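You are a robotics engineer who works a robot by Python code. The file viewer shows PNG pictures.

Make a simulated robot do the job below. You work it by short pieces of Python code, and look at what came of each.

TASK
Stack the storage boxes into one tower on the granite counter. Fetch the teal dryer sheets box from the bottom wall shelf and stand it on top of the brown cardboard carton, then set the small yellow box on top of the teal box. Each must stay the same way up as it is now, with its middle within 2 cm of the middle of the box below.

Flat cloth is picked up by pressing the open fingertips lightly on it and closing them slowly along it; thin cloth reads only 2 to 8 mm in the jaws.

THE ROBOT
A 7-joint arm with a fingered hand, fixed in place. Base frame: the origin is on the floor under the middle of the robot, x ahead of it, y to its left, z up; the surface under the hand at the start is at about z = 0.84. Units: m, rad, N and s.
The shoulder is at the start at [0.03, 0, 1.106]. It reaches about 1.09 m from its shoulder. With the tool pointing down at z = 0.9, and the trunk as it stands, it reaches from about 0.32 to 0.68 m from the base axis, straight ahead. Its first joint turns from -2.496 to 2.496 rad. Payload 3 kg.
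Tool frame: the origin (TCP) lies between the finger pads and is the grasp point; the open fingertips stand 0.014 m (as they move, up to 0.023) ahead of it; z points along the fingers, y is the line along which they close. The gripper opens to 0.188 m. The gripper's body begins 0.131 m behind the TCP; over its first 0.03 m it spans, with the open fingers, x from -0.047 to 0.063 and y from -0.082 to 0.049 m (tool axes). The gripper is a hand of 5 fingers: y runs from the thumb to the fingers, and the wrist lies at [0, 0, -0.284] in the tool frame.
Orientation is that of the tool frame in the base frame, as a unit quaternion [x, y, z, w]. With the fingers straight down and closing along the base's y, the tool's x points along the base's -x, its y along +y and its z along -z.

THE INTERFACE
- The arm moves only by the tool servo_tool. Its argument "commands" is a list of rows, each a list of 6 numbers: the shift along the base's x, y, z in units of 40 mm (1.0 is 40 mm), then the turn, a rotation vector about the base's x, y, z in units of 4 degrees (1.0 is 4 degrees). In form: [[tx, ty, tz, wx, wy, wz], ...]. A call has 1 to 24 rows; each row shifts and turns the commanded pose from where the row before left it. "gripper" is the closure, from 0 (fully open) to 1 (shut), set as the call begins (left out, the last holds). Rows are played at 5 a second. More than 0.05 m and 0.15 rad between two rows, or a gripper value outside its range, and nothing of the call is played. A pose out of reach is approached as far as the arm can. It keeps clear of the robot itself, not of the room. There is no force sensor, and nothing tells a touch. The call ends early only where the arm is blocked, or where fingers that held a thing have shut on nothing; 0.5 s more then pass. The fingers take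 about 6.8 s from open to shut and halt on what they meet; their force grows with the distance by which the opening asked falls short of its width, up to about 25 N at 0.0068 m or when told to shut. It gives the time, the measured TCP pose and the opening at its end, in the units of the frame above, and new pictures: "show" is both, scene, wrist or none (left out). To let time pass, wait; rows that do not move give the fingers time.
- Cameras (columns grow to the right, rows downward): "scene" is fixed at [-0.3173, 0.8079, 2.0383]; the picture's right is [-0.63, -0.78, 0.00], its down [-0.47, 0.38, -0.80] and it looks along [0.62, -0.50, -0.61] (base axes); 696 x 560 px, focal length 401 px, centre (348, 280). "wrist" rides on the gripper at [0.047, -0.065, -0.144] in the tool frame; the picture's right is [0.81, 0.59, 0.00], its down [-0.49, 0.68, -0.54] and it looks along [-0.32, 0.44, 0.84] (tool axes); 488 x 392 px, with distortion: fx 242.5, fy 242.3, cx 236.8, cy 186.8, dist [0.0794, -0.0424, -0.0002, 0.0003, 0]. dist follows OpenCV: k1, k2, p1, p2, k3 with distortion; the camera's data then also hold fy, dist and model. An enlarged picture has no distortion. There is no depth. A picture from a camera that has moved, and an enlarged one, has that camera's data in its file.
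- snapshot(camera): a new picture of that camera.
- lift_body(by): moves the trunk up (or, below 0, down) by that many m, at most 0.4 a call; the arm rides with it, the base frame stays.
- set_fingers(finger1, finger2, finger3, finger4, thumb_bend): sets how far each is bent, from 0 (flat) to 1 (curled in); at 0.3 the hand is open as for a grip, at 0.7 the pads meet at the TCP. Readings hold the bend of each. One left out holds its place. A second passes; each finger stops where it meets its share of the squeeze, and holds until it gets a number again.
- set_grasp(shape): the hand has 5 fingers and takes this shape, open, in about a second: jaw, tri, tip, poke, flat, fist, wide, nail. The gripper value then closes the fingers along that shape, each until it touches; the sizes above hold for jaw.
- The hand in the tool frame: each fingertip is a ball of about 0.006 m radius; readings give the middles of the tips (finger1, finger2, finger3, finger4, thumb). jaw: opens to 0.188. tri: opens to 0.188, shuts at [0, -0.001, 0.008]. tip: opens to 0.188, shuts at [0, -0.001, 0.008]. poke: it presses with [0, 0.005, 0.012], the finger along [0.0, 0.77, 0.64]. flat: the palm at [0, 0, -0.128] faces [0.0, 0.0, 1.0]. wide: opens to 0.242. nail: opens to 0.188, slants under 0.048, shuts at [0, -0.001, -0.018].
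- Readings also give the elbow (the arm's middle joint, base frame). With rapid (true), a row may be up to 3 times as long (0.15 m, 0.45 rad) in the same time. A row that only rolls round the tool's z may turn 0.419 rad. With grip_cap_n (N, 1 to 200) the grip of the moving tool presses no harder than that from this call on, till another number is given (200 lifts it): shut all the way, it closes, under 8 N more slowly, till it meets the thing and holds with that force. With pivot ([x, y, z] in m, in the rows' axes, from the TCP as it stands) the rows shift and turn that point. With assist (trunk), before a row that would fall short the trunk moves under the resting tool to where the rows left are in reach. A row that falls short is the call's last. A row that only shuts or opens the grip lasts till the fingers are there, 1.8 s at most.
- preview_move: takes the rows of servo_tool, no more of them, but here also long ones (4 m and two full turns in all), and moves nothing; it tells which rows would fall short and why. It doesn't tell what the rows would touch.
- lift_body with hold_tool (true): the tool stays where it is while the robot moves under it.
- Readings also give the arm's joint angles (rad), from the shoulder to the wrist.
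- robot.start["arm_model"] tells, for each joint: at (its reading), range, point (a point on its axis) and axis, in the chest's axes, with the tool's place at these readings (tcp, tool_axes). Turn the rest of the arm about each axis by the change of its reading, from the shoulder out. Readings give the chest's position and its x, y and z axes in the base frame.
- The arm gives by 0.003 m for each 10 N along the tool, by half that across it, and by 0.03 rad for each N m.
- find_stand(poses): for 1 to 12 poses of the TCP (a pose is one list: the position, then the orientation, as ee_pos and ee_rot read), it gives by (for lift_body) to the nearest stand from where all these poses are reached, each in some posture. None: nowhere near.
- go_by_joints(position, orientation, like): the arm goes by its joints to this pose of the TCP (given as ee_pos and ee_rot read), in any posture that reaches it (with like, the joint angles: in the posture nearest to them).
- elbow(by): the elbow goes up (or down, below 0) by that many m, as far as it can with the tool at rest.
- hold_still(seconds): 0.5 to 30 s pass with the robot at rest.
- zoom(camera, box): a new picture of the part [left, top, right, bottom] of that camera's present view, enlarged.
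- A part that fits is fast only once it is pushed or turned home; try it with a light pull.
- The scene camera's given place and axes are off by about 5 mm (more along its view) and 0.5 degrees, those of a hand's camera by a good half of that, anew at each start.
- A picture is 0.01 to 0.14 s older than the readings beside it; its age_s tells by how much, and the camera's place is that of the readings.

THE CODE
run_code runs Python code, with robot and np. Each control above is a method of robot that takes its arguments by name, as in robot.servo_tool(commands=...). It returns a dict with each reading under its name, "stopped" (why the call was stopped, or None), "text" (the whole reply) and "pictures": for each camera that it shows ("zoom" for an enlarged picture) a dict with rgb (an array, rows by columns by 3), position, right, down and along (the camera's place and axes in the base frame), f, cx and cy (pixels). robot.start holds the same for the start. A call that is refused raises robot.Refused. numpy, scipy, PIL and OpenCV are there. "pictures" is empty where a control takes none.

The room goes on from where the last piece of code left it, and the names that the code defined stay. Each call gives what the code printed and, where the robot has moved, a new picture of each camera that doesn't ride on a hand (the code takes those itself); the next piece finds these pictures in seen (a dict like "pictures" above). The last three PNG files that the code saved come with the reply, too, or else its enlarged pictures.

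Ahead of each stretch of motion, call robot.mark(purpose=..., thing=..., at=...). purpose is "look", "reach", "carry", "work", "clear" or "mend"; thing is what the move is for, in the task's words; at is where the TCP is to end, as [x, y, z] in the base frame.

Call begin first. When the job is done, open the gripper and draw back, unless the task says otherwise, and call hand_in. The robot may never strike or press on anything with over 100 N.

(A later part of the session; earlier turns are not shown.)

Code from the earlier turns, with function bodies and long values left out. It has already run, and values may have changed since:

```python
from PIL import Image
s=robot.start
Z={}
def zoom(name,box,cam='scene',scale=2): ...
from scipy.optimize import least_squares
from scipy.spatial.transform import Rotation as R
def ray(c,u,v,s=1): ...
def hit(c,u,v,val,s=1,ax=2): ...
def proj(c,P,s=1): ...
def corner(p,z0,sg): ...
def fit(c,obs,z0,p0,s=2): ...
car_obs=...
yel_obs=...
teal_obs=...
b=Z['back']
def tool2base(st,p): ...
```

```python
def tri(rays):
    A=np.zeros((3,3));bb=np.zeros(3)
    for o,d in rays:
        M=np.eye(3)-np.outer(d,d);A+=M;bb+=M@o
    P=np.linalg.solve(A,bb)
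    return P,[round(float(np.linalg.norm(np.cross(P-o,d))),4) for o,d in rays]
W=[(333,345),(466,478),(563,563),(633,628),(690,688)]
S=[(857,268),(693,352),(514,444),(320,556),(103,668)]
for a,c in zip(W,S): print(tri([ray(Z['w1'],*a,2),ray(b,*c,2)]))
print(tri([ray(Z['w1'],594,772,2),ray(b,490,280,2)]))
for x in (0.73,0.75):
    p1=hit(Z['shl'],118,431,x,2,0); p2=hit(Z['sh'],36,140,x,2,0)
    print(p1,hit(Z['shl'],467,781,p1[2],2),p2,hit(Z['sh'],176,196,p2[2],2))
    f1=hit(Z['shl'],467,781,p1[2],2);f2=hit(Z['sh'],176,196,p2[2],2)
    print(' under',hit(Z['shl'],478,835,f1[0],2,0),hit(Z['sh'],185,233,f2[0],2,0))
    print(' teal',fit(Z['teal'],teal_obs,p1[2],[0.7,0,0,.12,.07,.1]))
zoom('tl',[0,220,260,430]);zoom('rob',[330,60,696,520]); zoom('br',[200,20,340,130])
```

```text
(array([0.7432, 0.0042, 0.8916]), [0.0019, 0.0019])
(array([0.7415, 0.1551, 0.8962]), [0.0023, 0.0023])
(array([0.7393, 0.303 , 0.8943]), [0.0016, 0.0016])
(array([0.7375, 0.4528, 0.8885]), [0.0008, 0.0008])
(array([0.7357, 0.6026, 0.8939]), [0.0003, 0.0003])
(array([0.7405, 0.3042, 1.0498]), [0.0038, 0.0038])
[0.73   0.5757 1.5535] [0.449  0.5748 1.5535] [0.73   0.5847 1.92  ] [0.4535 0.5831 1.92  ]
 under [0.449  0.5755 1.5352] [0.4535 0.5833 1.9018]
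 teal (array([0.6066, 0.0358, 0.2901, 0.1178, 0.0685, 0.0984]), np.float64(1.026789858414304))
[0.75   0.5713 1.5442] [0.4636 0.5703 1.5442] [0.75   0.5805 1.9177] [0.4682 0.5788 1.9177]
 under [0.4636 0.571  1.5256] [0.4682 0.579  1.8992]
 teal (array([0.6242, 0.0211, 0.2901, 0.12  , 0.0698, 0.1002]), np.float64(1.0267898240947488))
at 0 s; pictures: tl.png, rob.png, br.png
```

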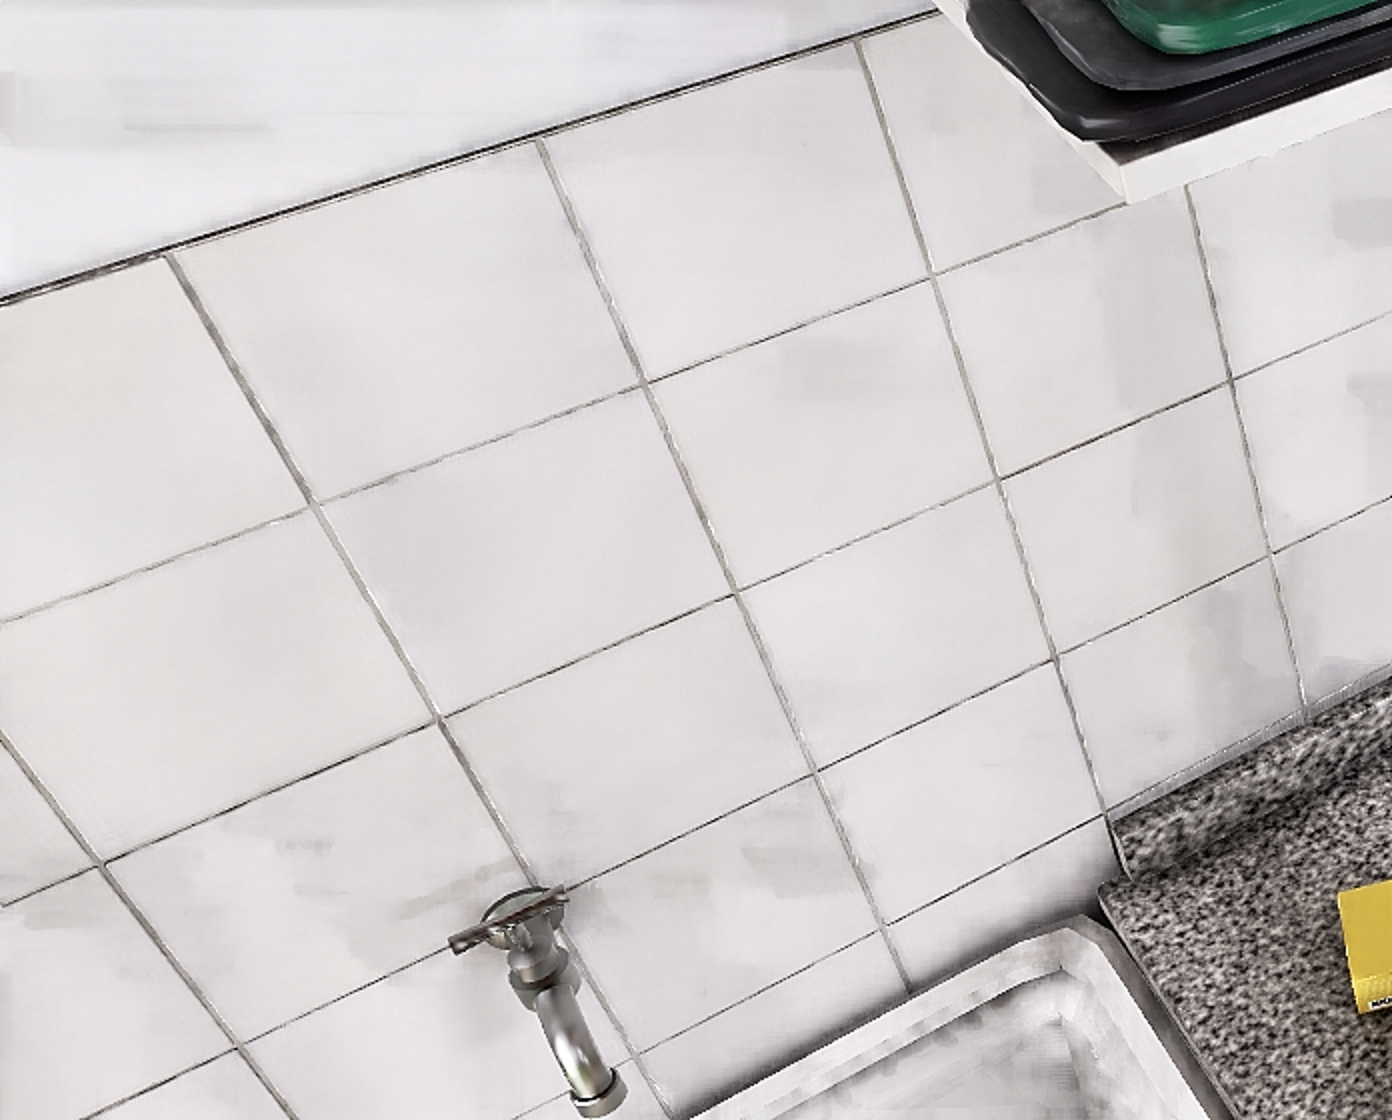

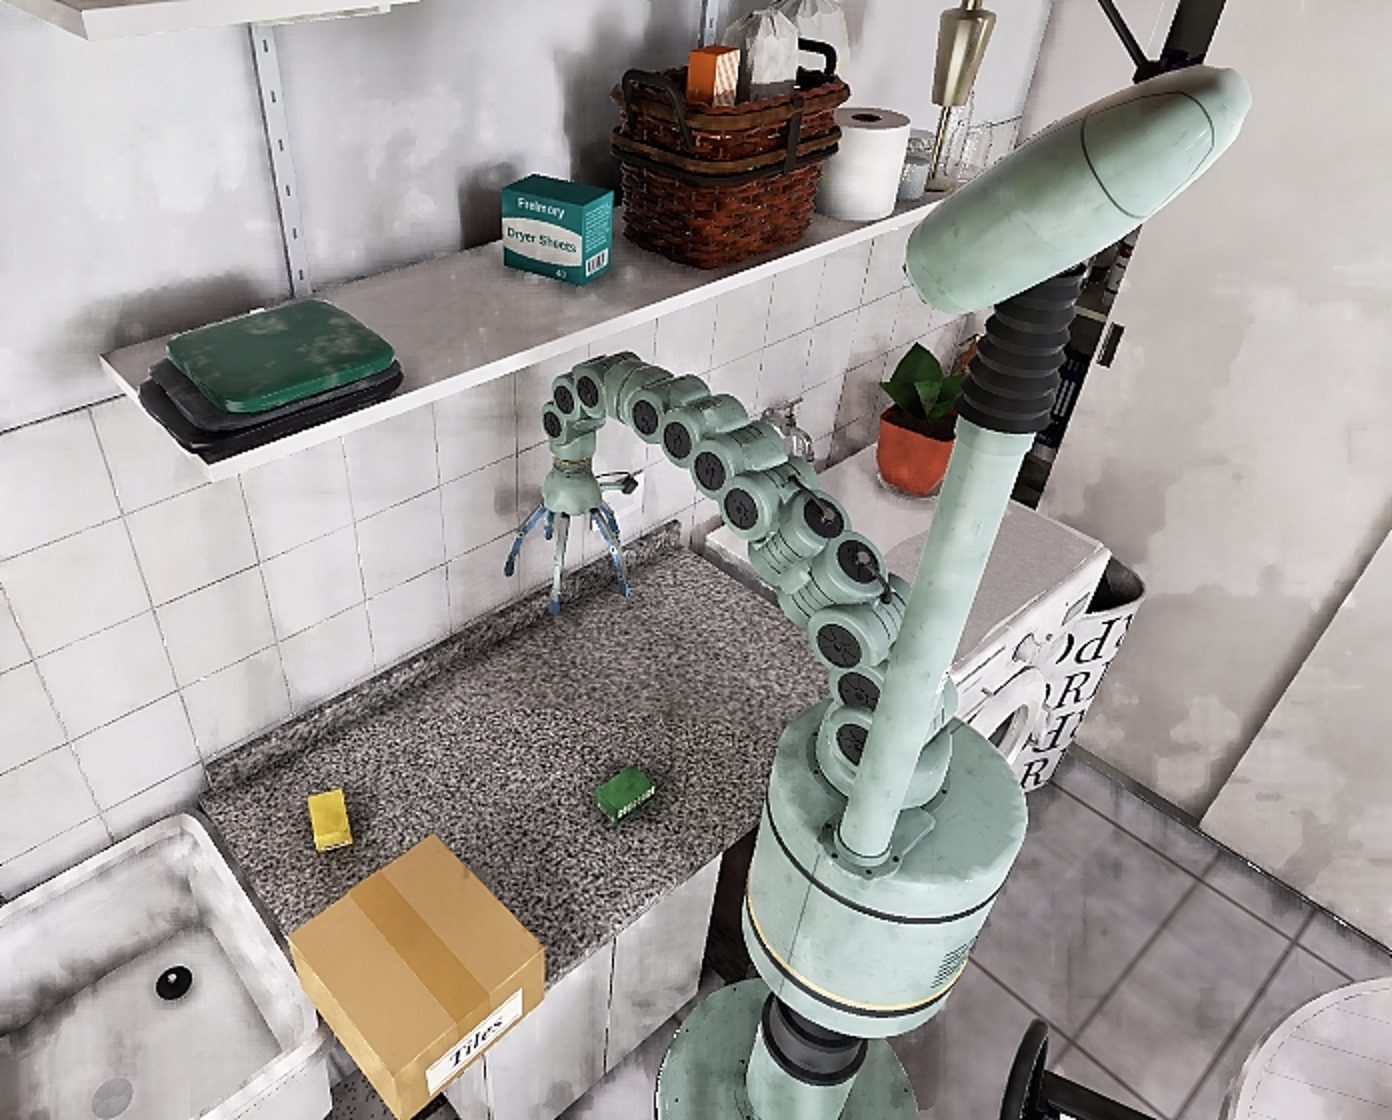

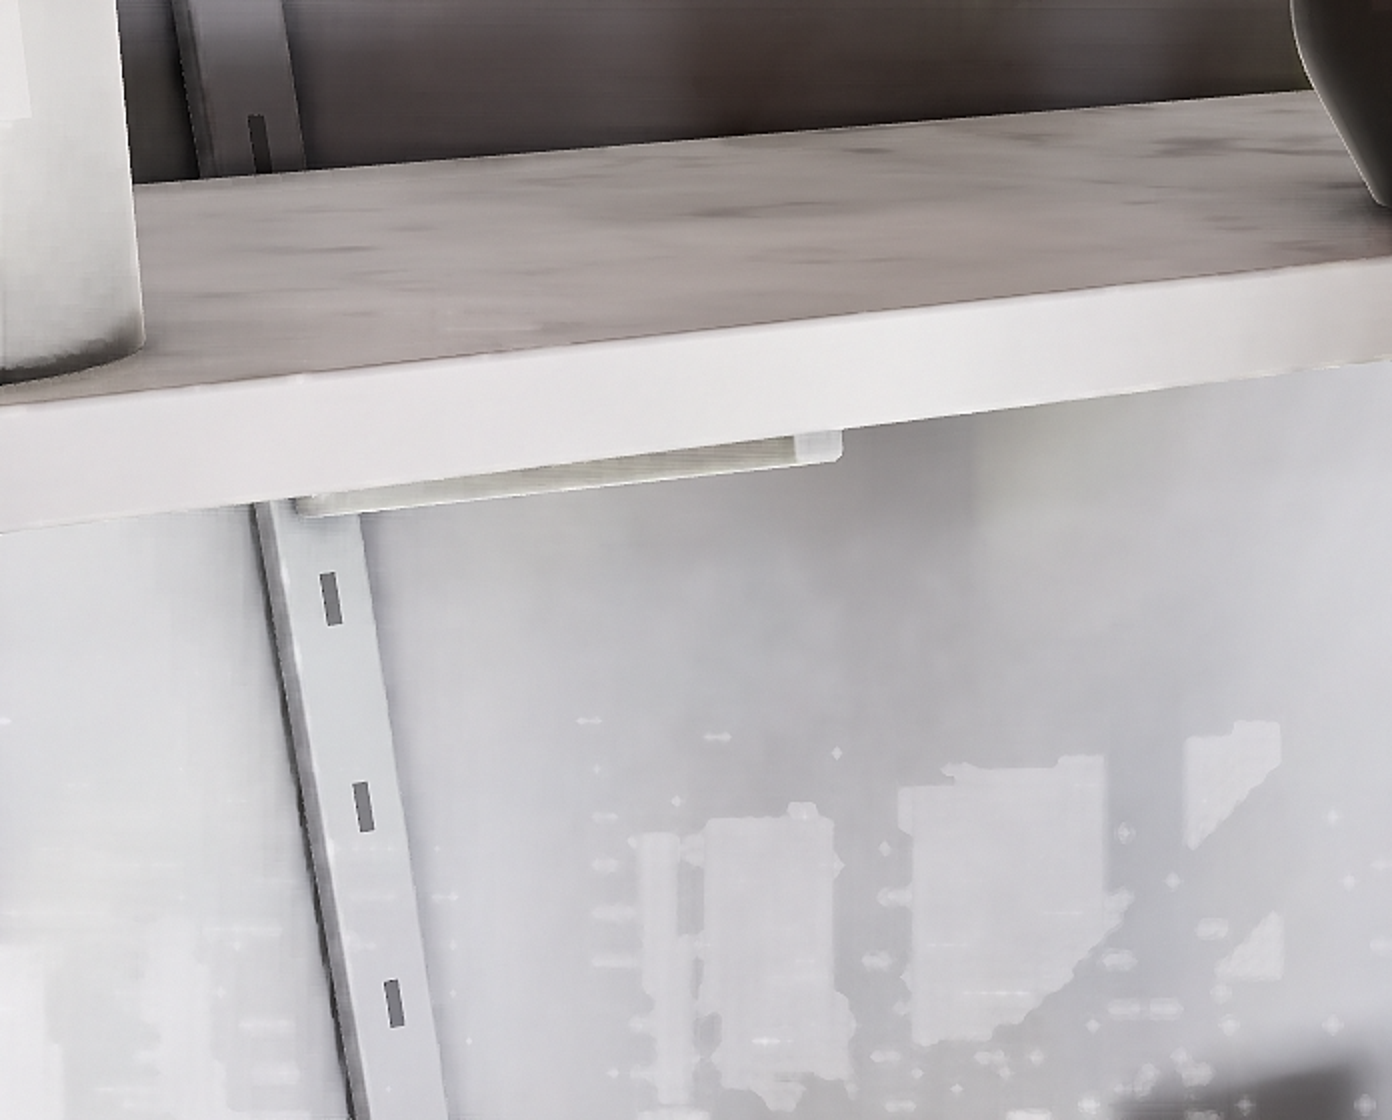

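```python
tp={'tl':[(1104,813),(1056,657),(998,480),(932,276),(1272,554),(1232,380),(883,927),(815,772),(736,594),(644,385),(638,1054),(439,720),(314,505),(239,1047),(102,865)],
'back':[(45,493),(277,380),(236,192),(490,280),(463,94),(682,189)],
'hand':[(8,371),(404,201),(1063,273),(40,760),(1313,460)],
'shl':[(191,940),(626,1087),(926,963),(1197,849),(1217,1089)]}
T=[]
for n,l in tp.items():
    for uv in l:
        P=hit(Z[n],*uv,0.74,2,0); T.append((n,uv,round(P[1]/.15),round(P[2]/.15)))
def corr(c,e):
    c=dict(c); B=np.array([c['right'],c['down'],c['along']]).T
    Rm=R.from_rotvec(B@e[3:6])
    c['position']=c['position']+B@e[:3]
    for k in('right','down','along'): c[k]=Rm.apply(c[k])
    return c
# wrist observations of tile lines: (uv, 'j'/'k', index)
WL=[((333,345),'j',0),((254,512),'j',0),((466,485),'j',1),((564,570),'j',2),((594,772),'j',2),((635,635),'j',3),((670,780),'j',3),((720,780),'j',4),((260,547),'k',7),((594,772),'k',7),((455,677),'k',7),((2,371),'k',7),((2,185),'j',-1),((75,162),'j',-1)]
tips_uv=[(954,917),(601,1008),(364,815),(565,627)]
def res0(p):
    es,ew=p[:6],p[6:12]; xw,y0,z0,sp,yaw=p[12:17]
    Rz=R.from_rotvec([0,0,yaw]); r=[]
    for n,uv,j,k in T:
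        r+=list((proj(corr(Z[n],es),Rz.apply([xw,y0+j*sp,z0+k*sp]),2)-uv)/2.0)
    cw=corr(Z['w1'],ew)
    for uv,t,i in WL:
        o,d=ray(cw,*uv,2);o=Rz.inv().apply(o);d=Rz.inv().apply(d);L=(xw-o[0])/d[0];P=o+d*L
        r.append(((P[1]-y0-i*sp) if t=='j' else (P[2]-z0-i*sp))/(0.004*L/(abs(d[0]) if t=='j' else 1)))
    for t,uv in zip(s['fingertips'],tips_uv):
        r+=list((proj(corr(Z['hand'],es),tool2base(s,t),2)-uv)/np.array([5,10.]))
    r+=list(es/np.array([.004,.004,.008,.007,.007,.007]))+list(ew/np.array([.0025,.0025,.004,.004,.004,.004]))
    r+=[(sp-.15)/.002,yaw/0.02]
    return np.array(r)
sol=least_squares(res0,np.r_[np.zeros(12),.74,0,0,.15,0],x_scale=0.01)
print(sol.x,np.sqrt(np.diag(np.linalg.inv(sol.jac.T@sol.jac))));print(sol.fun.round(1))
es=sol.x[:6];ew=sol.x[6:12]
print('carton',fit(corr(Z['car'],es),car_obs,0.84,[0.35,0.45,0,.25,.2,.1]))
print('yellow',fit(corr(Z['yel'],es),yel_obs,0.84,[0.55,0.45,-.5,.07,.04,.03]))
for x in (0.72,0.73,0.74):
    p1=hit(corr(Z['shl'],es),118,431,x,2,0); print(p1,hit(corr(Z['shl'],es),467,781,p1[2],2),fit(corr(Z['teal'],es),teal_obs,p1[2],[0.7,0,0,.12,.07,.1]))
for uv in [(848,470),(900,505),(950,515),(1000,505),(1075,475)]: print('basket',hit(corr(Z['sh'],es),*uv,1.553,2))
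```

```text
[ 0.0014 -0.0024 -0.0001  0.0042 -0.0001  0.0007 -0.0006  0.001   0.0006
  0.0008 -0.0033 -0.0004  0.7409  0.0037  0.012   0.1488 -0.0019] [0.0032 0.0024 0.0068 0.0014 0.0021 0.002  0.0022 0.0016 0.002  0.0033
 0.0035 0.0031 0.0024 0.0025 0.0062 0.0007 0.0027]
[ 0.6 -0.3 -0.4  0.2  0.1  0.1  0.3  0.  -0.9  0.5 -0.6  0.4  0.2  0.4
  0.  -0.1  0.2 -0.9  0.5 -0.9 -0.9  1.3  0.2 -0.5  0.7  0.5  0.2 -0.6
 -1.1 -0.5  0.2 -0.6  1.1  0.2  0.2 -0.4 -0.1  0.1 -0.2  0.3 -0.8  0.2
  0.5 -0.7 -0.1 -0.   0.1 -0.3 -0.1 -0.1  0.3 -0.3  0.8  0.2 -0.8  2.6
 -0.1  0.2 -0.2 -0.7 -0.6  0.4 -0.2  0.  -0.4  0.7 -0.9  1.1 -0.4  1.
  0.4  0.5 -0.1 -0.6  0.3 -0.2 -0.5 -0.2  0.5 -0.4 -0.1 -0.1  0.  -0.1
  0.4 -0.6 -0.   0.6 -0.   0.1 -0.2  0.4  0.2  0.2 -0.8 -0.1 -0.6 -0.1]
carton (array([0.2714, 0.5249, 0.0553, 0.2171, 0.2172, 0.1187]), np.float64(0.8499478545686543))
yellow (array([ 0.5639,  0.4904, -0.3642,  0.0738,  0.0491,  0.0336]), np.float64(2.9913119989805637))
[0.72   0.575  1.5653] [0.4405 0.5747 1.5653] (array([0.599 , 0.0402, 0.2876, 0.1168, 0.0678, 0.0973]), np.float64(2.4585446989017328))
[0.73   0.5728 1.5607] [0.4478 0.5725 1.5607] (array([0.6078, 0.0328, 0.2876, 0.1179, 0.0685, 0.0983]), np.float64(2.458544674906534))
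[0.74   0.5706 1.5561] [0.4551 0.5702 1.5561] (array([0.6167, 0.0254, 0.2876, 0.1191, 0.0691, 0.0992]), np.float64(2.458544721225735))
basket [ 0.6636 -0.1346  1.553 ]
basket [ 0.5515 -0.1059  1.553 ]
basket [ 0.4988 -0.1267  1.553 ]
basket [ 0.4843 -0.1881  1.553 ]
basket [ 0.491  -0.3207  1.553 ]
at 0 s; pictures: none, as the robot has not moved
```

```python
def ori(yaw,pitch,roll=0):
    # yaw: heading of the tool z; pitch: degrees below horizontal; roll about tool z
    return R.from_euler('z',yaw,degrees=True)*R.from_euler('y',90+pitch,degrees=True)*R.from_euler('z',roll,degrees=True)
print(ori(0,90).as_quat())
l=0.0606
def fk(q,cz):
    p=np.array([0.03,0,cz]);M=R.from_euler('z',-q[0]).as_matrix();pts=[p.copy()]
    def ry(a): c,s_=np.cos(a),np.sin(a);return np.array([[c,0,s_],[0,1,0],[-s_,0,c]])
    def rx(a): c,s_=np.cos(a),np.sin(a);return np.array([[1,0,0],[0,c,-s_],[0,s_,c]])
    def rz(a): c,s_=np.cos(a),np.sin(a);return np.array([[c,-s_,0],[s_,c,0],[0,0,1]])
    for Rm,L in [(ry(q[1]),l)]*3+[(rx(q[2]),l)]*2+[(ry(q[3]),l)]*4+[(rz(q[4]),0.0563)]+[(ry(q[5]),l)]*2+[(ry(q[5]),0.284)]:
        M=M@Rm;p=p+M[:,2]*L;pts.append(p.copy())
    return p,M@rz(q[6]+np.pi/2),np.array(pts)
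am=s['arm_model'];p,M,pts=fk(am['at'],0);print(p,M,pts)
def fs(P,Ro):
    r=robot.find_stand(poses=[list(map(float,P))+list(map(float,Ro.as_quat()))]);return r['text']
print('grasp',fs([.578,.027,1.64],ori(16.5,45)))
print('pre',fs([.40,-.025,1.68],ori(16.5,45)))
print('pre2',fs([.33,.0,1.66],ori(16.5,45)))
for yw in (20,45,65,93): print('place',yw,fs([.271-.028*np.cos(np.radians(yw)),.525-.028*np.sin(np.radians(yw)),1.04],ori(yw,45)))
for pt in (90,80,75,70): print('yel',pt,fs([.564,.49,.872],ori(42.5,pt,-63)))
```

```text
[0. 1. 0. 0.]
[ 0.6174 -0.0094 -0.1527] [[-1.      0.0005 -0.0008]
 [ 0.0005  1.     -0.0003]
 [ 0.0008 -0.0003 -1.    ]] [[ 0.03    0.      0.    ]
 [ 0.0506  0.0015  0.057 ]
 [ 0.0894  0.0044  0.1034]
 [ 0.1417  0.0083  0.1338]
 [ 0.1942  0.0084  0.1641]
 [ 0.2466  0.0046  0.1943]
 [ 0.3032  0.0013  0.2158]
 [ 0.3624 -0.0016  0.2283]
 [ 0.4229 -0.0039  0.2313]
 [ 0.4831 -0.0055  0.2248]
 [ 0.5391 -0.0071  0.2188]
 [ 0.5892 -0.0085  0.1848]
 [ 0.6176 -0.0093  0.1313]
 [ 0.6174 -0.0094 -0.1527]]
grasp by: 0.2
pre by: 0.2
pre2 by: 0.2
place 20 by: 0.2
place 45 by: -0.2
place 65 by: 0.0
place 93 by: 0.0
yel 90 by: None
yel 80 by: None
yel 75 by: 0.0
yel 70 by: 0.0
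at 0 s; pictures: scene
```

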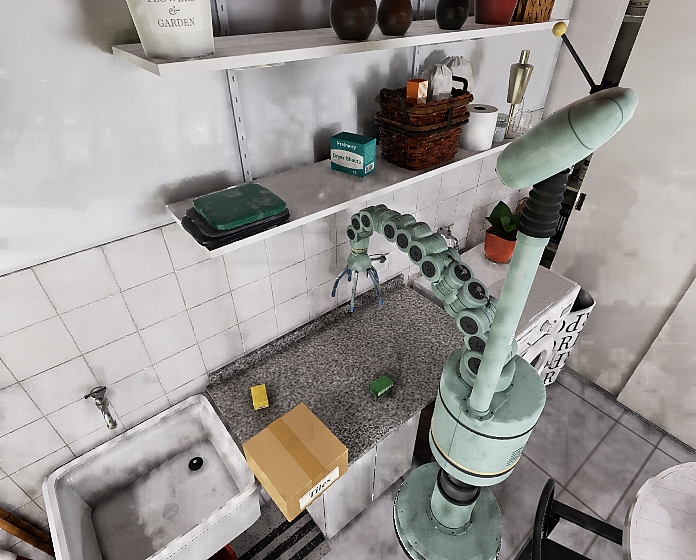

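```python
lim=np.array(am['range'])
def ik(P,Ro,cz,q0,w=0.002):
    q0=np.clip(q0,lim[:,0]+1e-4,lim[:,1]-1e-4);Rm=Ro.as_matrix();sc=np.array([1,3,2,4,1,3,1.])
    def f(q):
        p,M,_=fk(q,cz)
        return np.r_[p-P,0.3*R.from_matrix(M@Rm.T).as_rotvec(),w*sc*(q-q0)]
    r=least_squares(f,q0,bounds=(lim[:,0],lim[:,1]))
    return r.x,np.linalg.norm(r.fun[:6])
q0=np.array(am['at'])
for pitch in (90,70,45,25):
    print('pitch',pitch)
    for dz in np.arange(0.5,-0.36,-0.05):
        row=''
        for r_ in np.arange(0.25,0.86,0.05):
            q,e=ik(np.array([r_,0,dz]),ori(0,pitch),0,np.array([0,.1,0,.3,0,.4,-1.57]))
            row+=(' %5.2f'%q[1]) if e<0.002 else '     .'
        print('%5.2f'%dz,row)
print(np.arange(0.25,0.86,0.05))
for uv in [(865,850),(995,430),(930,280),(1240,90),(1040,285)]: print(hit(Z['rob'],*uv,0.0,2,1),hit(Z['rob'],*uv,0.1,2,1))
```

```text
pitch 90
 0.50      .     .     .     .     .     .     .     .     .     .     .     .     .
 0.45      .     .     .     .     .     .     .     .     .     .     .     .     .
 0.40      .     .     .     .     .     .     .     .     .     .     .     .     .
 0.35      .     .     .     .     .     .     .     .     .     .     .     .     .
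 0.30      .     .     .     .     .     .     .     .     .     .     .     .     .
 0.25      .     .     .     .     .     .     .     .     .     .     .     .     .
 0.20      .     .     .     .     .     .     .     .     .     .     .     .     .
 0.15  -0.08 -0.03  0.02     .     .     .     .     .     .     .     .     .     .
 0.10  -0.10 -0.05  0.00  0.06  0.12  0.19     .     .     .     .     .     .     .
 0.05  -0.11 -0.06 -0.00  0.05  0.11  0.17  0.25     .     .     .     .     .     .
 0.00  -0.11 -0.05  0.00  0.05  0.11  0.17  0.24  0.33     .     .     .     .     .
-0.05  -0.09 -0.04  0.01  0.06  0.12  0.17  0.23  0.31     .     .     .     .     .
-0.10  -0.07 -0.02  0.03  0.08  0.13  0.18  0.24  0.31  0.42     .     .     .     .
-0.15      .  0.02  0.07  0.11  0.16  0.21  0.26  0.32  0.41     .     .     .     .
-0.20      .  0.07  0.11  0.15  0.19  0.23  0.28  0.34  0.42     .     .     .     .
-0.25      .     .  0.15  0.19  0.22  0.27  0.31  0.36  0.44     .     .     .     .
-0.30      .     .  0.21  0.24  0.27  0.30  0.34  0.40  0.47     .     .     .     .
-0.35      .     .  0.27  0.29  0.31  0.34  0.38  0.43  0.50     .     .     .     .
pitch 70
 0.50      .     .     .     .     .     .     .     .     .     .     .     .     .
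 0.45      .     .     .     .     .     .     .     .     .     .     .     .     .
 0.40      .     .     .     .     .     .     .     .     .     .     .     .     .
 0.35      .     .     .     .     .     .     .     .     .     .     .     .     .
 0.30      .     .     .     .     .     .     .     .     .     .     .     .     .
 0.25  -0.14 -0.10 -0.05  0.00  0.06     .     .     .     .     .     .     .     .
 0.20  -0.18 -0.13 -0.08 -0.03  0.02  0.08  0.15     .     .     .     .     .     .
 0.15  -0.21 -0.16 -0.11 -0.06 -0.00  0.05  0.12  0.19     .     .     .     .     .
 0.10  -0.23 -0.17 -0.12 -0.07 -0.01  0.04  0.10  0.16  0.25     .     .     .     .
 0.05  -0.24 -0.18 -0.12 -0.07 -0.02  0.04  0.09  0.15  0.22  0.32     .     .     .
 0.00  -0.24 -0.18 -0.12 -0.06 -0.01  0.04  0.10  0.15  0.22  0.29     .     .     .
-0.05      .     . -0.10 -0.04  0.01  0.06  0.11  0.16  0.22  0.29  0.40     .     .
-0.10      .     .     . -0.02  0.03  0.08  0.13  0.18  0.23  0.30  0.38     .     .
-0.15      .     .     .     .  0.07  0.11  0.16  0.20  0.25  0.31  0.39     .     .
-0.20      .     .     .     .  0.11  0.15  0.19  0.23  0.28  0.34  0.41     .     .
-0.25      .     .     .     .  0.17  0.20  0.23  0.27  0.31  0.36  0.43     .     .
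-0.30      .     .     .     .  0.22  0.25  0.28  0.31  0.35  0.40  0.46     .     .
-0.35      .     .     .     .  0.28  0.30  0.32  0.35  0.39  0.44  0.50     .     .
pitch 45
 0.50      .     .     .     .     .     .     .     .     .     .     .     .     .
 0.45      .     .     .     .     .     .     .     .     .     .     .     .     .
 0.40      . -0.12 -0.08 -0.04  0.01  0.08     .     .     .     .     .     .     .
 0.35  -0.21 -0.18 -0.14 -0.10 -0.05  0.00  0.06  0.14     .     .     .     .     .
 0.30  -0.26 -0.22 -0.18 -0.14 -0.09 -0.04  0.01  0.07  0.15     .     .     .     .
 0.25  -0.30 -0.26 -0.21 -0.17 -0.12 -0.07 -0.01  0.04  0.11  0.18     .     .     .
 0.20  -0.33 -0.29 -0.24 -0.19 -0.14 -0.08 -0.03  0.03  0.08  0.15  0.23     .     .
 0.15  -0.36 -0.31 -0.26 -0.20 -0.14 -0.09 -0.04  0.02  0.07  0.13  0.20  0.30     .
 0.10  -0.39     . -0.26 -0.20 -0.14 -0.09 -0.03  0.02  0.07  0.13  0.19  0.27     .
 0.05      .     .     .     . -0.13 -0.08 -0.02  0.03  0.08  0.14  0.20  0.26  0.36
 0.00      .     .     .     .     . -0.05 -0.00  0.05  0.10  0.15  0.21  0.27  0.35
-0.05      .     .     .     .     .     .  0.03  0.08  0.12  0.17  0.22  0.28  0.35
-0.10      .     .     .     .     .     .  0.07  0.11  0.16  0.20  0.25  0.30  0.37
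-0.15      .     .     .     .     .     .     .  0.16  0.19  0.23  0.28  0.33  0.39
-0.20      .     .     .     .     .     .     .  0.21  0.24  0.27  0.31  0.36  0.42
-0.25      .     .     .     .     .     .     .  0.26  0.29  0.32  0.35  0.40  0.46
-0.30      .     .     .     .     .     .  0.30  0.32  0.34  0.36  0.40  0.44  0.50
-0.35      .     .     .     .     .     .  0.37  0.37  0.39  0.41  0.44  0.49  0.55
pitch 25
 0.50  -0.18 -0.15 -0.12 -0.09 -0.05  0.00  0.07     .     .     .     .     .     .
 0.45  -0.25 -0.22 -0.18 -0.15 -0.11 -0.06 -0.01  0.05  0.13     .     .     .     .
 0.40  -0.30 -0.27 -0.23 -0.19 -0.15 -0.10 -0.05  0.00  0.06  0.13     .     .     .
 0.35  -0.34 -0.31 -0.27 -0.22 -0.18 -0.13 -0.08 -0.03  0.03  0.09  0.16  0.30     .
 0.30  -0.38 -0.34 -0.30 -0.25 -0.20 -0.15 -0.10 -0.04  0.01  0.07  0.13  0.21     .
 0.25      . -0.38 -0.32 -0.27 -0.22 -0.16 -0.11 -0.05  0.00  0.06  0.12  0.18  0.27
 0.20      .     .     . -0.28 -0.22 -0.16 -0.11 -0.05  0.00  0.06  0.11  0.18  0.25
 0.15      .     .     .     .     . -0.16 -0.10 -0.04  0.01  0.06  0.12  0.18  0.24
 0.10      .     .     .     .     .     . -0.08 -0.02  0.03  0.08  0.13  0.19  0.25
 0.05      .     .     .     .     .     .     .  0.01  0.06  0.10  0.15  0.20  0.26
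 0.00      .     .     .     .     .     .     .     .  0.09  0.13  0.18  0.23  0.28
-0.05      .     .     .     .     .     .     .     .  0.13  0.17  0.21  0.26  0.31
-0.10      .     .     .     .     .     .     .     .  0.18  0.22  0.25  0.29  0.34
-0.15      .     .     .     .     .     .     .     .  0.24  0.26  0.30  0.33  0.37
-0.20      .     .     .     .     .     .     .     .  0.30  0.32  0.34  0.37  0.42
-0.25      .     .     .     .     .     .     .  0.35  0.36  0.37  0.39  0.42  0.46
-0.30      .     .     .     .     .     .     .  0.41  0.41  0.43  0.44  0.47  0.51
-0.35      .     .     .     .     .  0.55  0.49  0.47  0.47  0.48  0.50  0.53  0.57
[0.25 0.3  0.35 0.4  0.45 0.5  0.55 0.6  0.65 0.7  0.75 0.8  0.85]
[0.0133 0.     0.9388] [-0.0276  0.1     1.0749]
[0.0209 0.     1.5721] [-0.021   0.1     1.6298]
[0.1198 0.     1.6844] [0.0657 0.1    1.7282]
[-0.0659  0.      1.8784] [-0.097   0.1     1.8982]
[0.0225 0.     1.7115] [-0.0196  0.1     1.7519]
at 0 s; pictures: none, as the robot has not moved
```

```python
ch=corr(Z['hand'],es)
R0=R.from_quat(s['ee_rot']);P0=np.array(s['ee_pos'])
ang=np.radians([-18,54,126,198,270]);FD=np.c_[np.cos(ang),np.sin(ang),0*ang]
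for i,l_ in ((2,[(550,450),(424,619),(377,736),(364,815)]),(0,[(797,490),(897,695),(934,828),(954,917)])):
    n=R0.apply(np.cross(FD[i],[0,0,1]))
    for uv in l_:
        o,d=ray(ch,*uv,2);P=o+d*((P0-o)@n)/(d@n);t=R0.inv().apply(P-P0);print(i,round(t@FD[i],4),round(t[2],4))
cr=corr(Z['rob'],es)
for z in (1.09,1.106): print([hit(cr,*uv,z,2)[:2] for uv in [(770,785),(825,702),(960,715),(1025,825),(900,900),(800,860)]])
def sdbox(P,lo,hi):
    q=np.maximum(np.array(lo)-P,P-np.array(hi));return np.linalg.norm(np.maximum(q,0),axis=-1)+np.minimum(q.max(-1),0)
OBS={'shelf':([.44,-.8,1.54],[.75,.575,1.562]),'upper':([.44,-.8,1.905],[.75,.58,1.93]),'brk':([.46,.30,1.47],[.75,.34,1.54]),'wall':([.738,-2,0],[1,2,3]),'counter':([.175,-.4,0],[.75,.62,.84]),'splash':([.72,-.4,0],[.75,.62,.9]),'basket':([.46,-.38,1.56],[.72,-.085,1.83]),'cloth':([.44,.3,1.56],[.72,.58,1.63])}
def handpts(P,Ro,r=0.1):
    pts=[];rad=[]
    for d in FD:
        ks=np.array([[.035,-.127],[.035+(r-.0)*.42,-.063],[r*.85+.012,-.02],[r,.011]])
        for a,b_ in zip(ks[:-1],ks[1:]):
            for t in (0.33,0.66,1): k=a+(b_-a)*t;pts.append(d*k[0]+[0,0,k[1]]);rad.append(.008)
    for z in np.arange(-.28,-.16,.02): pts.append([0,0,z]);rad.append(.048 if z>-.21 else .042)
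    pts.append([.052,-.072,-.155]);rad.append(.022)
    return P+Ro.apply(np.array(pts)),np.array(rad)
def clear(P,Ro,q,cz,r=.1):
    _,_,ap=fk(q,cz);hp,hr=handpts(P,Ro,r)
    A=np.r_[ap[:-1],hp];rr=np.r_[np.linspace(.065,.048,len(ap)-1),hr]
    return {k:float((sdbox(A,*v)-rr).min()) for k,v in OBS.items()}
from scipy.interpolate import CubicSpline,PchipInterpolator
from scipy.spatial.transform import Slerp,RotationSpline
def path(way,n,ease=True):
    Ps=np.array([w[0] for w in way],float);Rs=R.concatenate([w[1] for w in way])
    d=np.r_[0,np.cumsum(np.linalg.norm(np.diff(Ps,axis=0),axis=1)+0.15*(Rs[1:]*Rs[:-1].inv()).magnitude())];d/=d[-1]
    v=np.ones(n)
    if ease and n>=5: v[0]=v[-1]=.4;v[1]=v[-2]=.8
    t=np.clip(np.cumsum(v)/v.sum(),0,1)
    cs=CubicSpline(d,Ps,bc_type='natural');rs=RotationSpline(d,Rs) if len(way)>2 else Slerp(d,Rs)
    return [(cs(x),rs(x)) for x in t]
def rows(start,pp):
    out=[];P,Ro=start
    for P1,R1 in pp:
        out.append([float(x) for x in np.r_[(P1-P)/.04,np.degrees((R1*Ro.inv()).as_rotvec())/4]]);P,Ro=P1,R1
    return out
def check(pp,q,cz,r=.1,verbose=True):
    for P,Ro in pp:
        q,e=ik(P,Ro,cz,q);c=clear(P,Ro,q,cz,r);k=min(c,key=c.get)
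        if verbose: print(P.round(3),q.round(2),'err %.4f'%e,k,'%.3f'%c[k])
    return q
way=[(P0,R0),([.45,-.015,1.10],ori(4,82)),([.325,-.03,1.28],ori(10,65)),([.325,-.04,1.49],ori(16.5,48))]
pp=path(way,20);rw=rows((P0,R0),pp);q=check(pp,q0,1.191)
print(robot.preview_move(commands=rw)['text'])
for dz in (.05,.1,.15,.2): print(clear(pp[-1][0]+[0,0,dz],pp[-1][1],q,1.191+dz))
```

```text
2 0.0414 -0.1318
2 0.0805 -0.0694
2 0.096 -0.0238
2 0.1008 0.0081
0 0.039 -0.1303
0 0.0764 -0.0682
0 0.0916 -0.0227
0 0.1004 0.0092
[array([0.1008, 0.1162]), array([ 0.1444, -0.0448]), array([ 0.0192, -0.1621]), array([-0.1239, -0.0682]), array([-0.0896,  0.1267]), array([0.0108, 0.1709])]
[array([0.0937, 0.1278]), array([ 0.1366, -0.0305]), array([ 0.0136, -0.1458]), array([-0.1272, -0.0535]), array([-0.0934,  0.1382]), array([0.0052, 0.1816])]
[ 0.604 -0.01   1.043] [-0.08  0.32  0.07  0.2  -0.08  0.46 -1.6 ] err 0.0000 wall 0.031
[ 0.576 -0.011  1.05 ] [-0.08  0.27  0.08  0.26 -0.11  0.41 -1.59] err 0.0000 shelf 0.042
[ 0.542 -0.011  1.06 ] [-0.06  0.22  0.08  0.33 -0.14  0.37 -1.58] err 0.0000 shelf 0.031
[ 0.508 -0.012  1.071] [-0.05  0.17  0.08  0.39 -0.16  0.33 -1.57] err 0.0000 shelf 0.037
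[ 0.477 -0.014  1.085] [-0.03  0.13  0.08  0.44 -0.17  0.3  -1.57] err 0.0000 shelf 0.042
[ 0.448 -0.015  1.102] [-0.01  0.08  0.08  0.48 -0.19  0.29 -1.57] err 0.0000 shelf 0.062
[ 0.421 -0.017  1.122] [ 0.02  0.04  0.08  0.51 -0.2   0.28 -1.59] err 0.0000 shelf 0.079
[ 0.397 -0.019  1.145] [ 0.04 -0.01  0.09  0.53 -0.2   0.28 -1.61] err 0.0000 shelf 0.099
[ 0.376 -0.021  1.171] [ 0.08 -0.05  0.1   0.55 -0.21  0.29 -1.64] err 0.0000 shelf 0.119
[ 0.358 -0.024  1.199] [ 0.11 -0.09  0.12  0.55 -0.21  0.31 -1.68] err 0.0000 shelf 0.135
[ 0.343 -0.026  1.228] [ 0.15 -0.13  0.14  0.55 -0.21  0.33 -1.72] err 0.0000 shelf 0.153
[ 0.331 -0.029  1.259] [ 0.18 -0.16  0.16  0.54 -0.21  0.36 -1.76] err 0.0000 shelf 0.163
[ 0.323 -0.031  1.29 ] [ 0.2  -0.18  0.18  0.52 -0.2   0.39 -1.8 ] err 0.0000 shelf 0.165
[ 0.318 -0.033  1.322] [ 0.21 -0.19  0.19  0.49 -0.2   0.42 -1.83] err 0.0000 shelf 0.145
[ 0.316 -0.034  1.354] [ 0.2  -0.19  0.2   0.47 -0.19  0.45 -1.86] err 0.0000 shelf 0.121
[ 0.316 -0.036  1.386] [ 0.18 -0.19  0.2   0.44 -0.18  0.47 -1.88] err 0.0000 shelf 0.093
[ 0.318 -0.037  1.419] [ 0.15 -0.19  0.2   0.4  -0.16  0.5  -1.9 ] err 0.0000 shelf 0.066
[ 0.321 -0.038  1.451] [ 0.12 -0.18  0.2   0.37 -0.15  0.52 -1.92] err 0.0000 shelf 0.042
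[ 0.323 -0.039  1.477] [ 0.1  -0.17  0.19  0.34 -0.13  0.54 -1.93] err 0.0000 shelf 0.025
[ 0.325 -0.04   1.49 ] [ 0.08 -0.16  0.19  0.33 -0.13  0.55 -1.94] err 0.0000 shelf 0.023
every row is in reach
fingertips at the last pose, as now bent (base frame): [[0.271, -0.088, 1.42], [0.265, 0.027, 1.444], [0.349, 0.052, 1.523], [0.406, -0.048, 1.547], [0.358, -0.134, 1.484]]
{'shelf': 0.03788818428263876, 'upper': 0.2776050910882916, 'brk': 0.26463687927153645, 'wall': 0.32139934719987895, 'counter': 0.3614106002434744, 'splash': 0.7046629132289017, 'basket': 0.05564550399462808, 'cloth': 0.25543626102056916}
{'shelf': 0.07397462224876208, 'upper': 0.23147583056844234, 'brk': 0.2747480497786851, 'wall': 0.32139934719987895, 'counter': 0.40873621351971834, 'splash': 0.7280832238800667, 'basket': 0.05564550399462808, 'cloth': 0.25543626102056916}
{'shelf': 0.09784129338212988, 'upper': 0.18587282796821106, 'brk': 0.29293529432151555, 'wall': 0.32139934719987895, 'counter': 0.4565611181827111, 'splash': 0.753890102516815, 'basket': 0.05564550399462808, 'cloth': 0.25863171817458397}
{'shelf': 0.13582252979549816, 'upper': 0.14041870536285436, 'brk': 0.31784911091347884, 'wall': 0.32139934719987895, 'counter': 0.5047595984272666, 'splash': 0.7818653966245166, 'basket': 0.05564550399462808, 'cloth': 0.27076166316668837}
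at 0 s; pictures: scene
```

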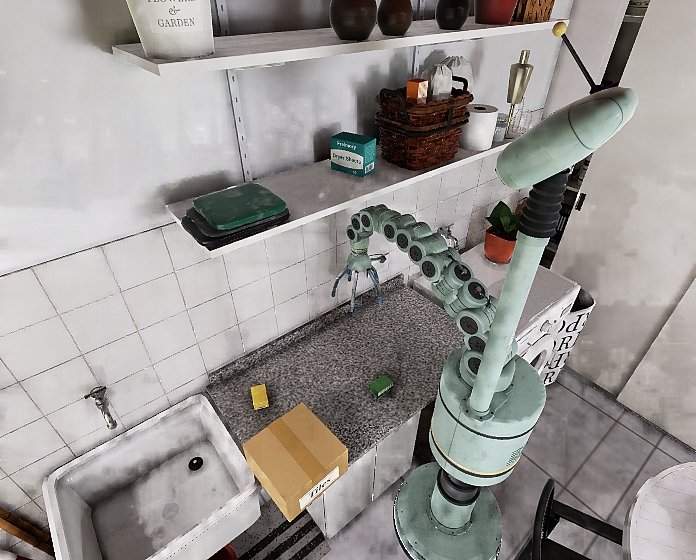

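```python
way=[(P0,R0),([.45,-.015,1.08],ori(4,82)),([.32,-.028,1.27],ori(10,65)),([.32,-.035,1.485],ori(16.5,47))]
pp=path(way,20);rw=rows((P0,R0),pp)
pv=robot.preview_move(commands=rw)['text'];print(pv)
assert pv.startswith('every row')
def show(r):
    print({k:r[k] for k in ('stopped','t','ee_pos','ee_rot','gripper_width','bend','fingertips','joint angles','chest position','trunk travel left (down, up)') if k in r})
robot.mark(purpose='reach',thing='teal dryer sheets box',at=[0.578,0.027,1.64])
r=robot.servo_tool(commands=rw,gripper=0.18);show(r)
cmd=pp[-1]
assert r['stopped'] is None and np.linalg.norm(np.array(r['ee_pos'])-cmd[0])<0.01
r=robot.lift_body(by=0.2);show(r)
zoom('wa',[0,0,488,392],cam='wrist');sa=r
```

```text
every row is in reach
fingertips at the last pose, as now bent (base frame): [[0.267, -0.082, 1.414], [0.261, 0.032, 1.439], [0.343, 0.057, 1.519], [0.4, -0.043, 1.544], [0.353, -0.129, 1.479]]
{'stopped': None, 't': 4.5, 'ee_pos': [0.3207, -0.0347, 1.4847], 'ee_rot': [-0.135, 0.921, 0.054, 0.362], 'gripper_width': 0.1525, 'bend': [0.37, 0.37, 0.37, 0.37, 0.37], 'fingertips': [[0.0787, -0.026, 0.0073], [0.0489, 0.0668, 0.0067], [-0.0487, 0.0676, 0.0072], [-0.0788, -0.0253, 0.0073], [-0.0002, -0.0832, 0.0072]], 'joint angles': [0.033, -0.183, 0.202, 0.344, -0.182, 0.532, -1.885], 'chest position': [-0.0005, 0.0006, 1.1912], 'trunk travel left (down, up)': [-0.215, 0.275]}
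{'stopped': None, 't': 7.3, 'ee_pos': [0.321, -0.0341, 1.6849], 'ee_rot': [-0.133, 0.921, 0.052, 0.363], 'gripper_width': 0.1525, 'bend': [0.37, 0.37, 0.37, 0.37, 0.37], 'fingertips': [[0.0787, -0.026, 0.0073], [0.0489, 0.0668, 0.0067], [-0.0487, 0.0676, 0.0072], [-0.0788, -0.0253, 0.0073], [-0.0002, -0.0832, 0.0072]], 'joint angles': [0.044, -0.183, 0.202, 0.346, -0.175, 0.531, -1.89], 'chest position': [-0.0002, -0.0, 1.3926], 'trunk travel left (down, up)': [-0.415, 0.075]}
at 7 s; pictures: scene, wa.png
```

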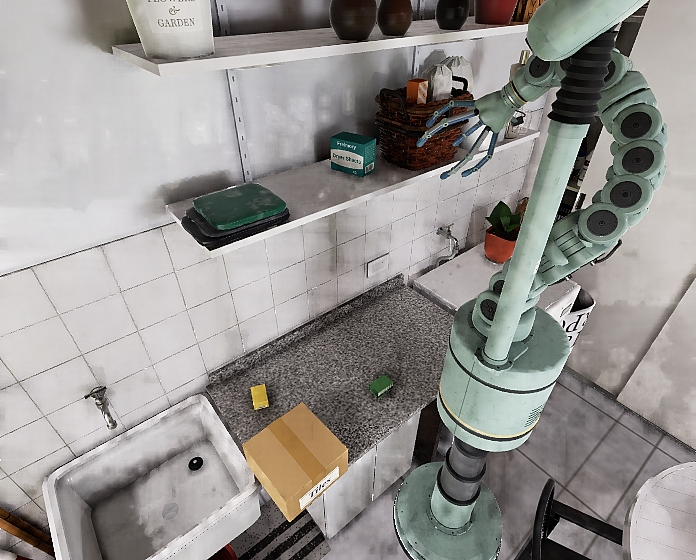

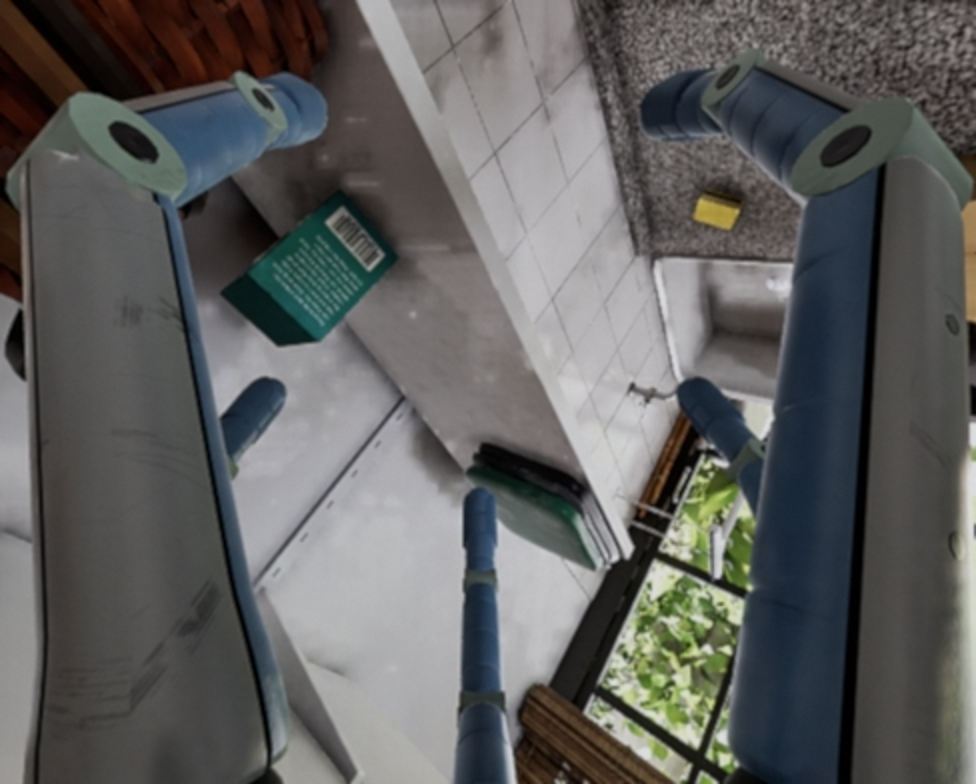

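```python
zoom('wt',[100,88,212,178],cam='wrist');zoom('wy',[320,75,400,140],cam='wrist');zoom('hand2',[405,80,535,190])
for t in sa['fingertips']: print(proj(corr(Z['hand2'],es),tool2base(sa,t),2))
```

```text
[634.4524 948.4625]
[422.7762 970.5185]
[184.1145 644.3951]
[276.8548 448.9186]
[543.689 638.598]
at 7 s; pictures: wt.png, wy.png, hand2.png
```

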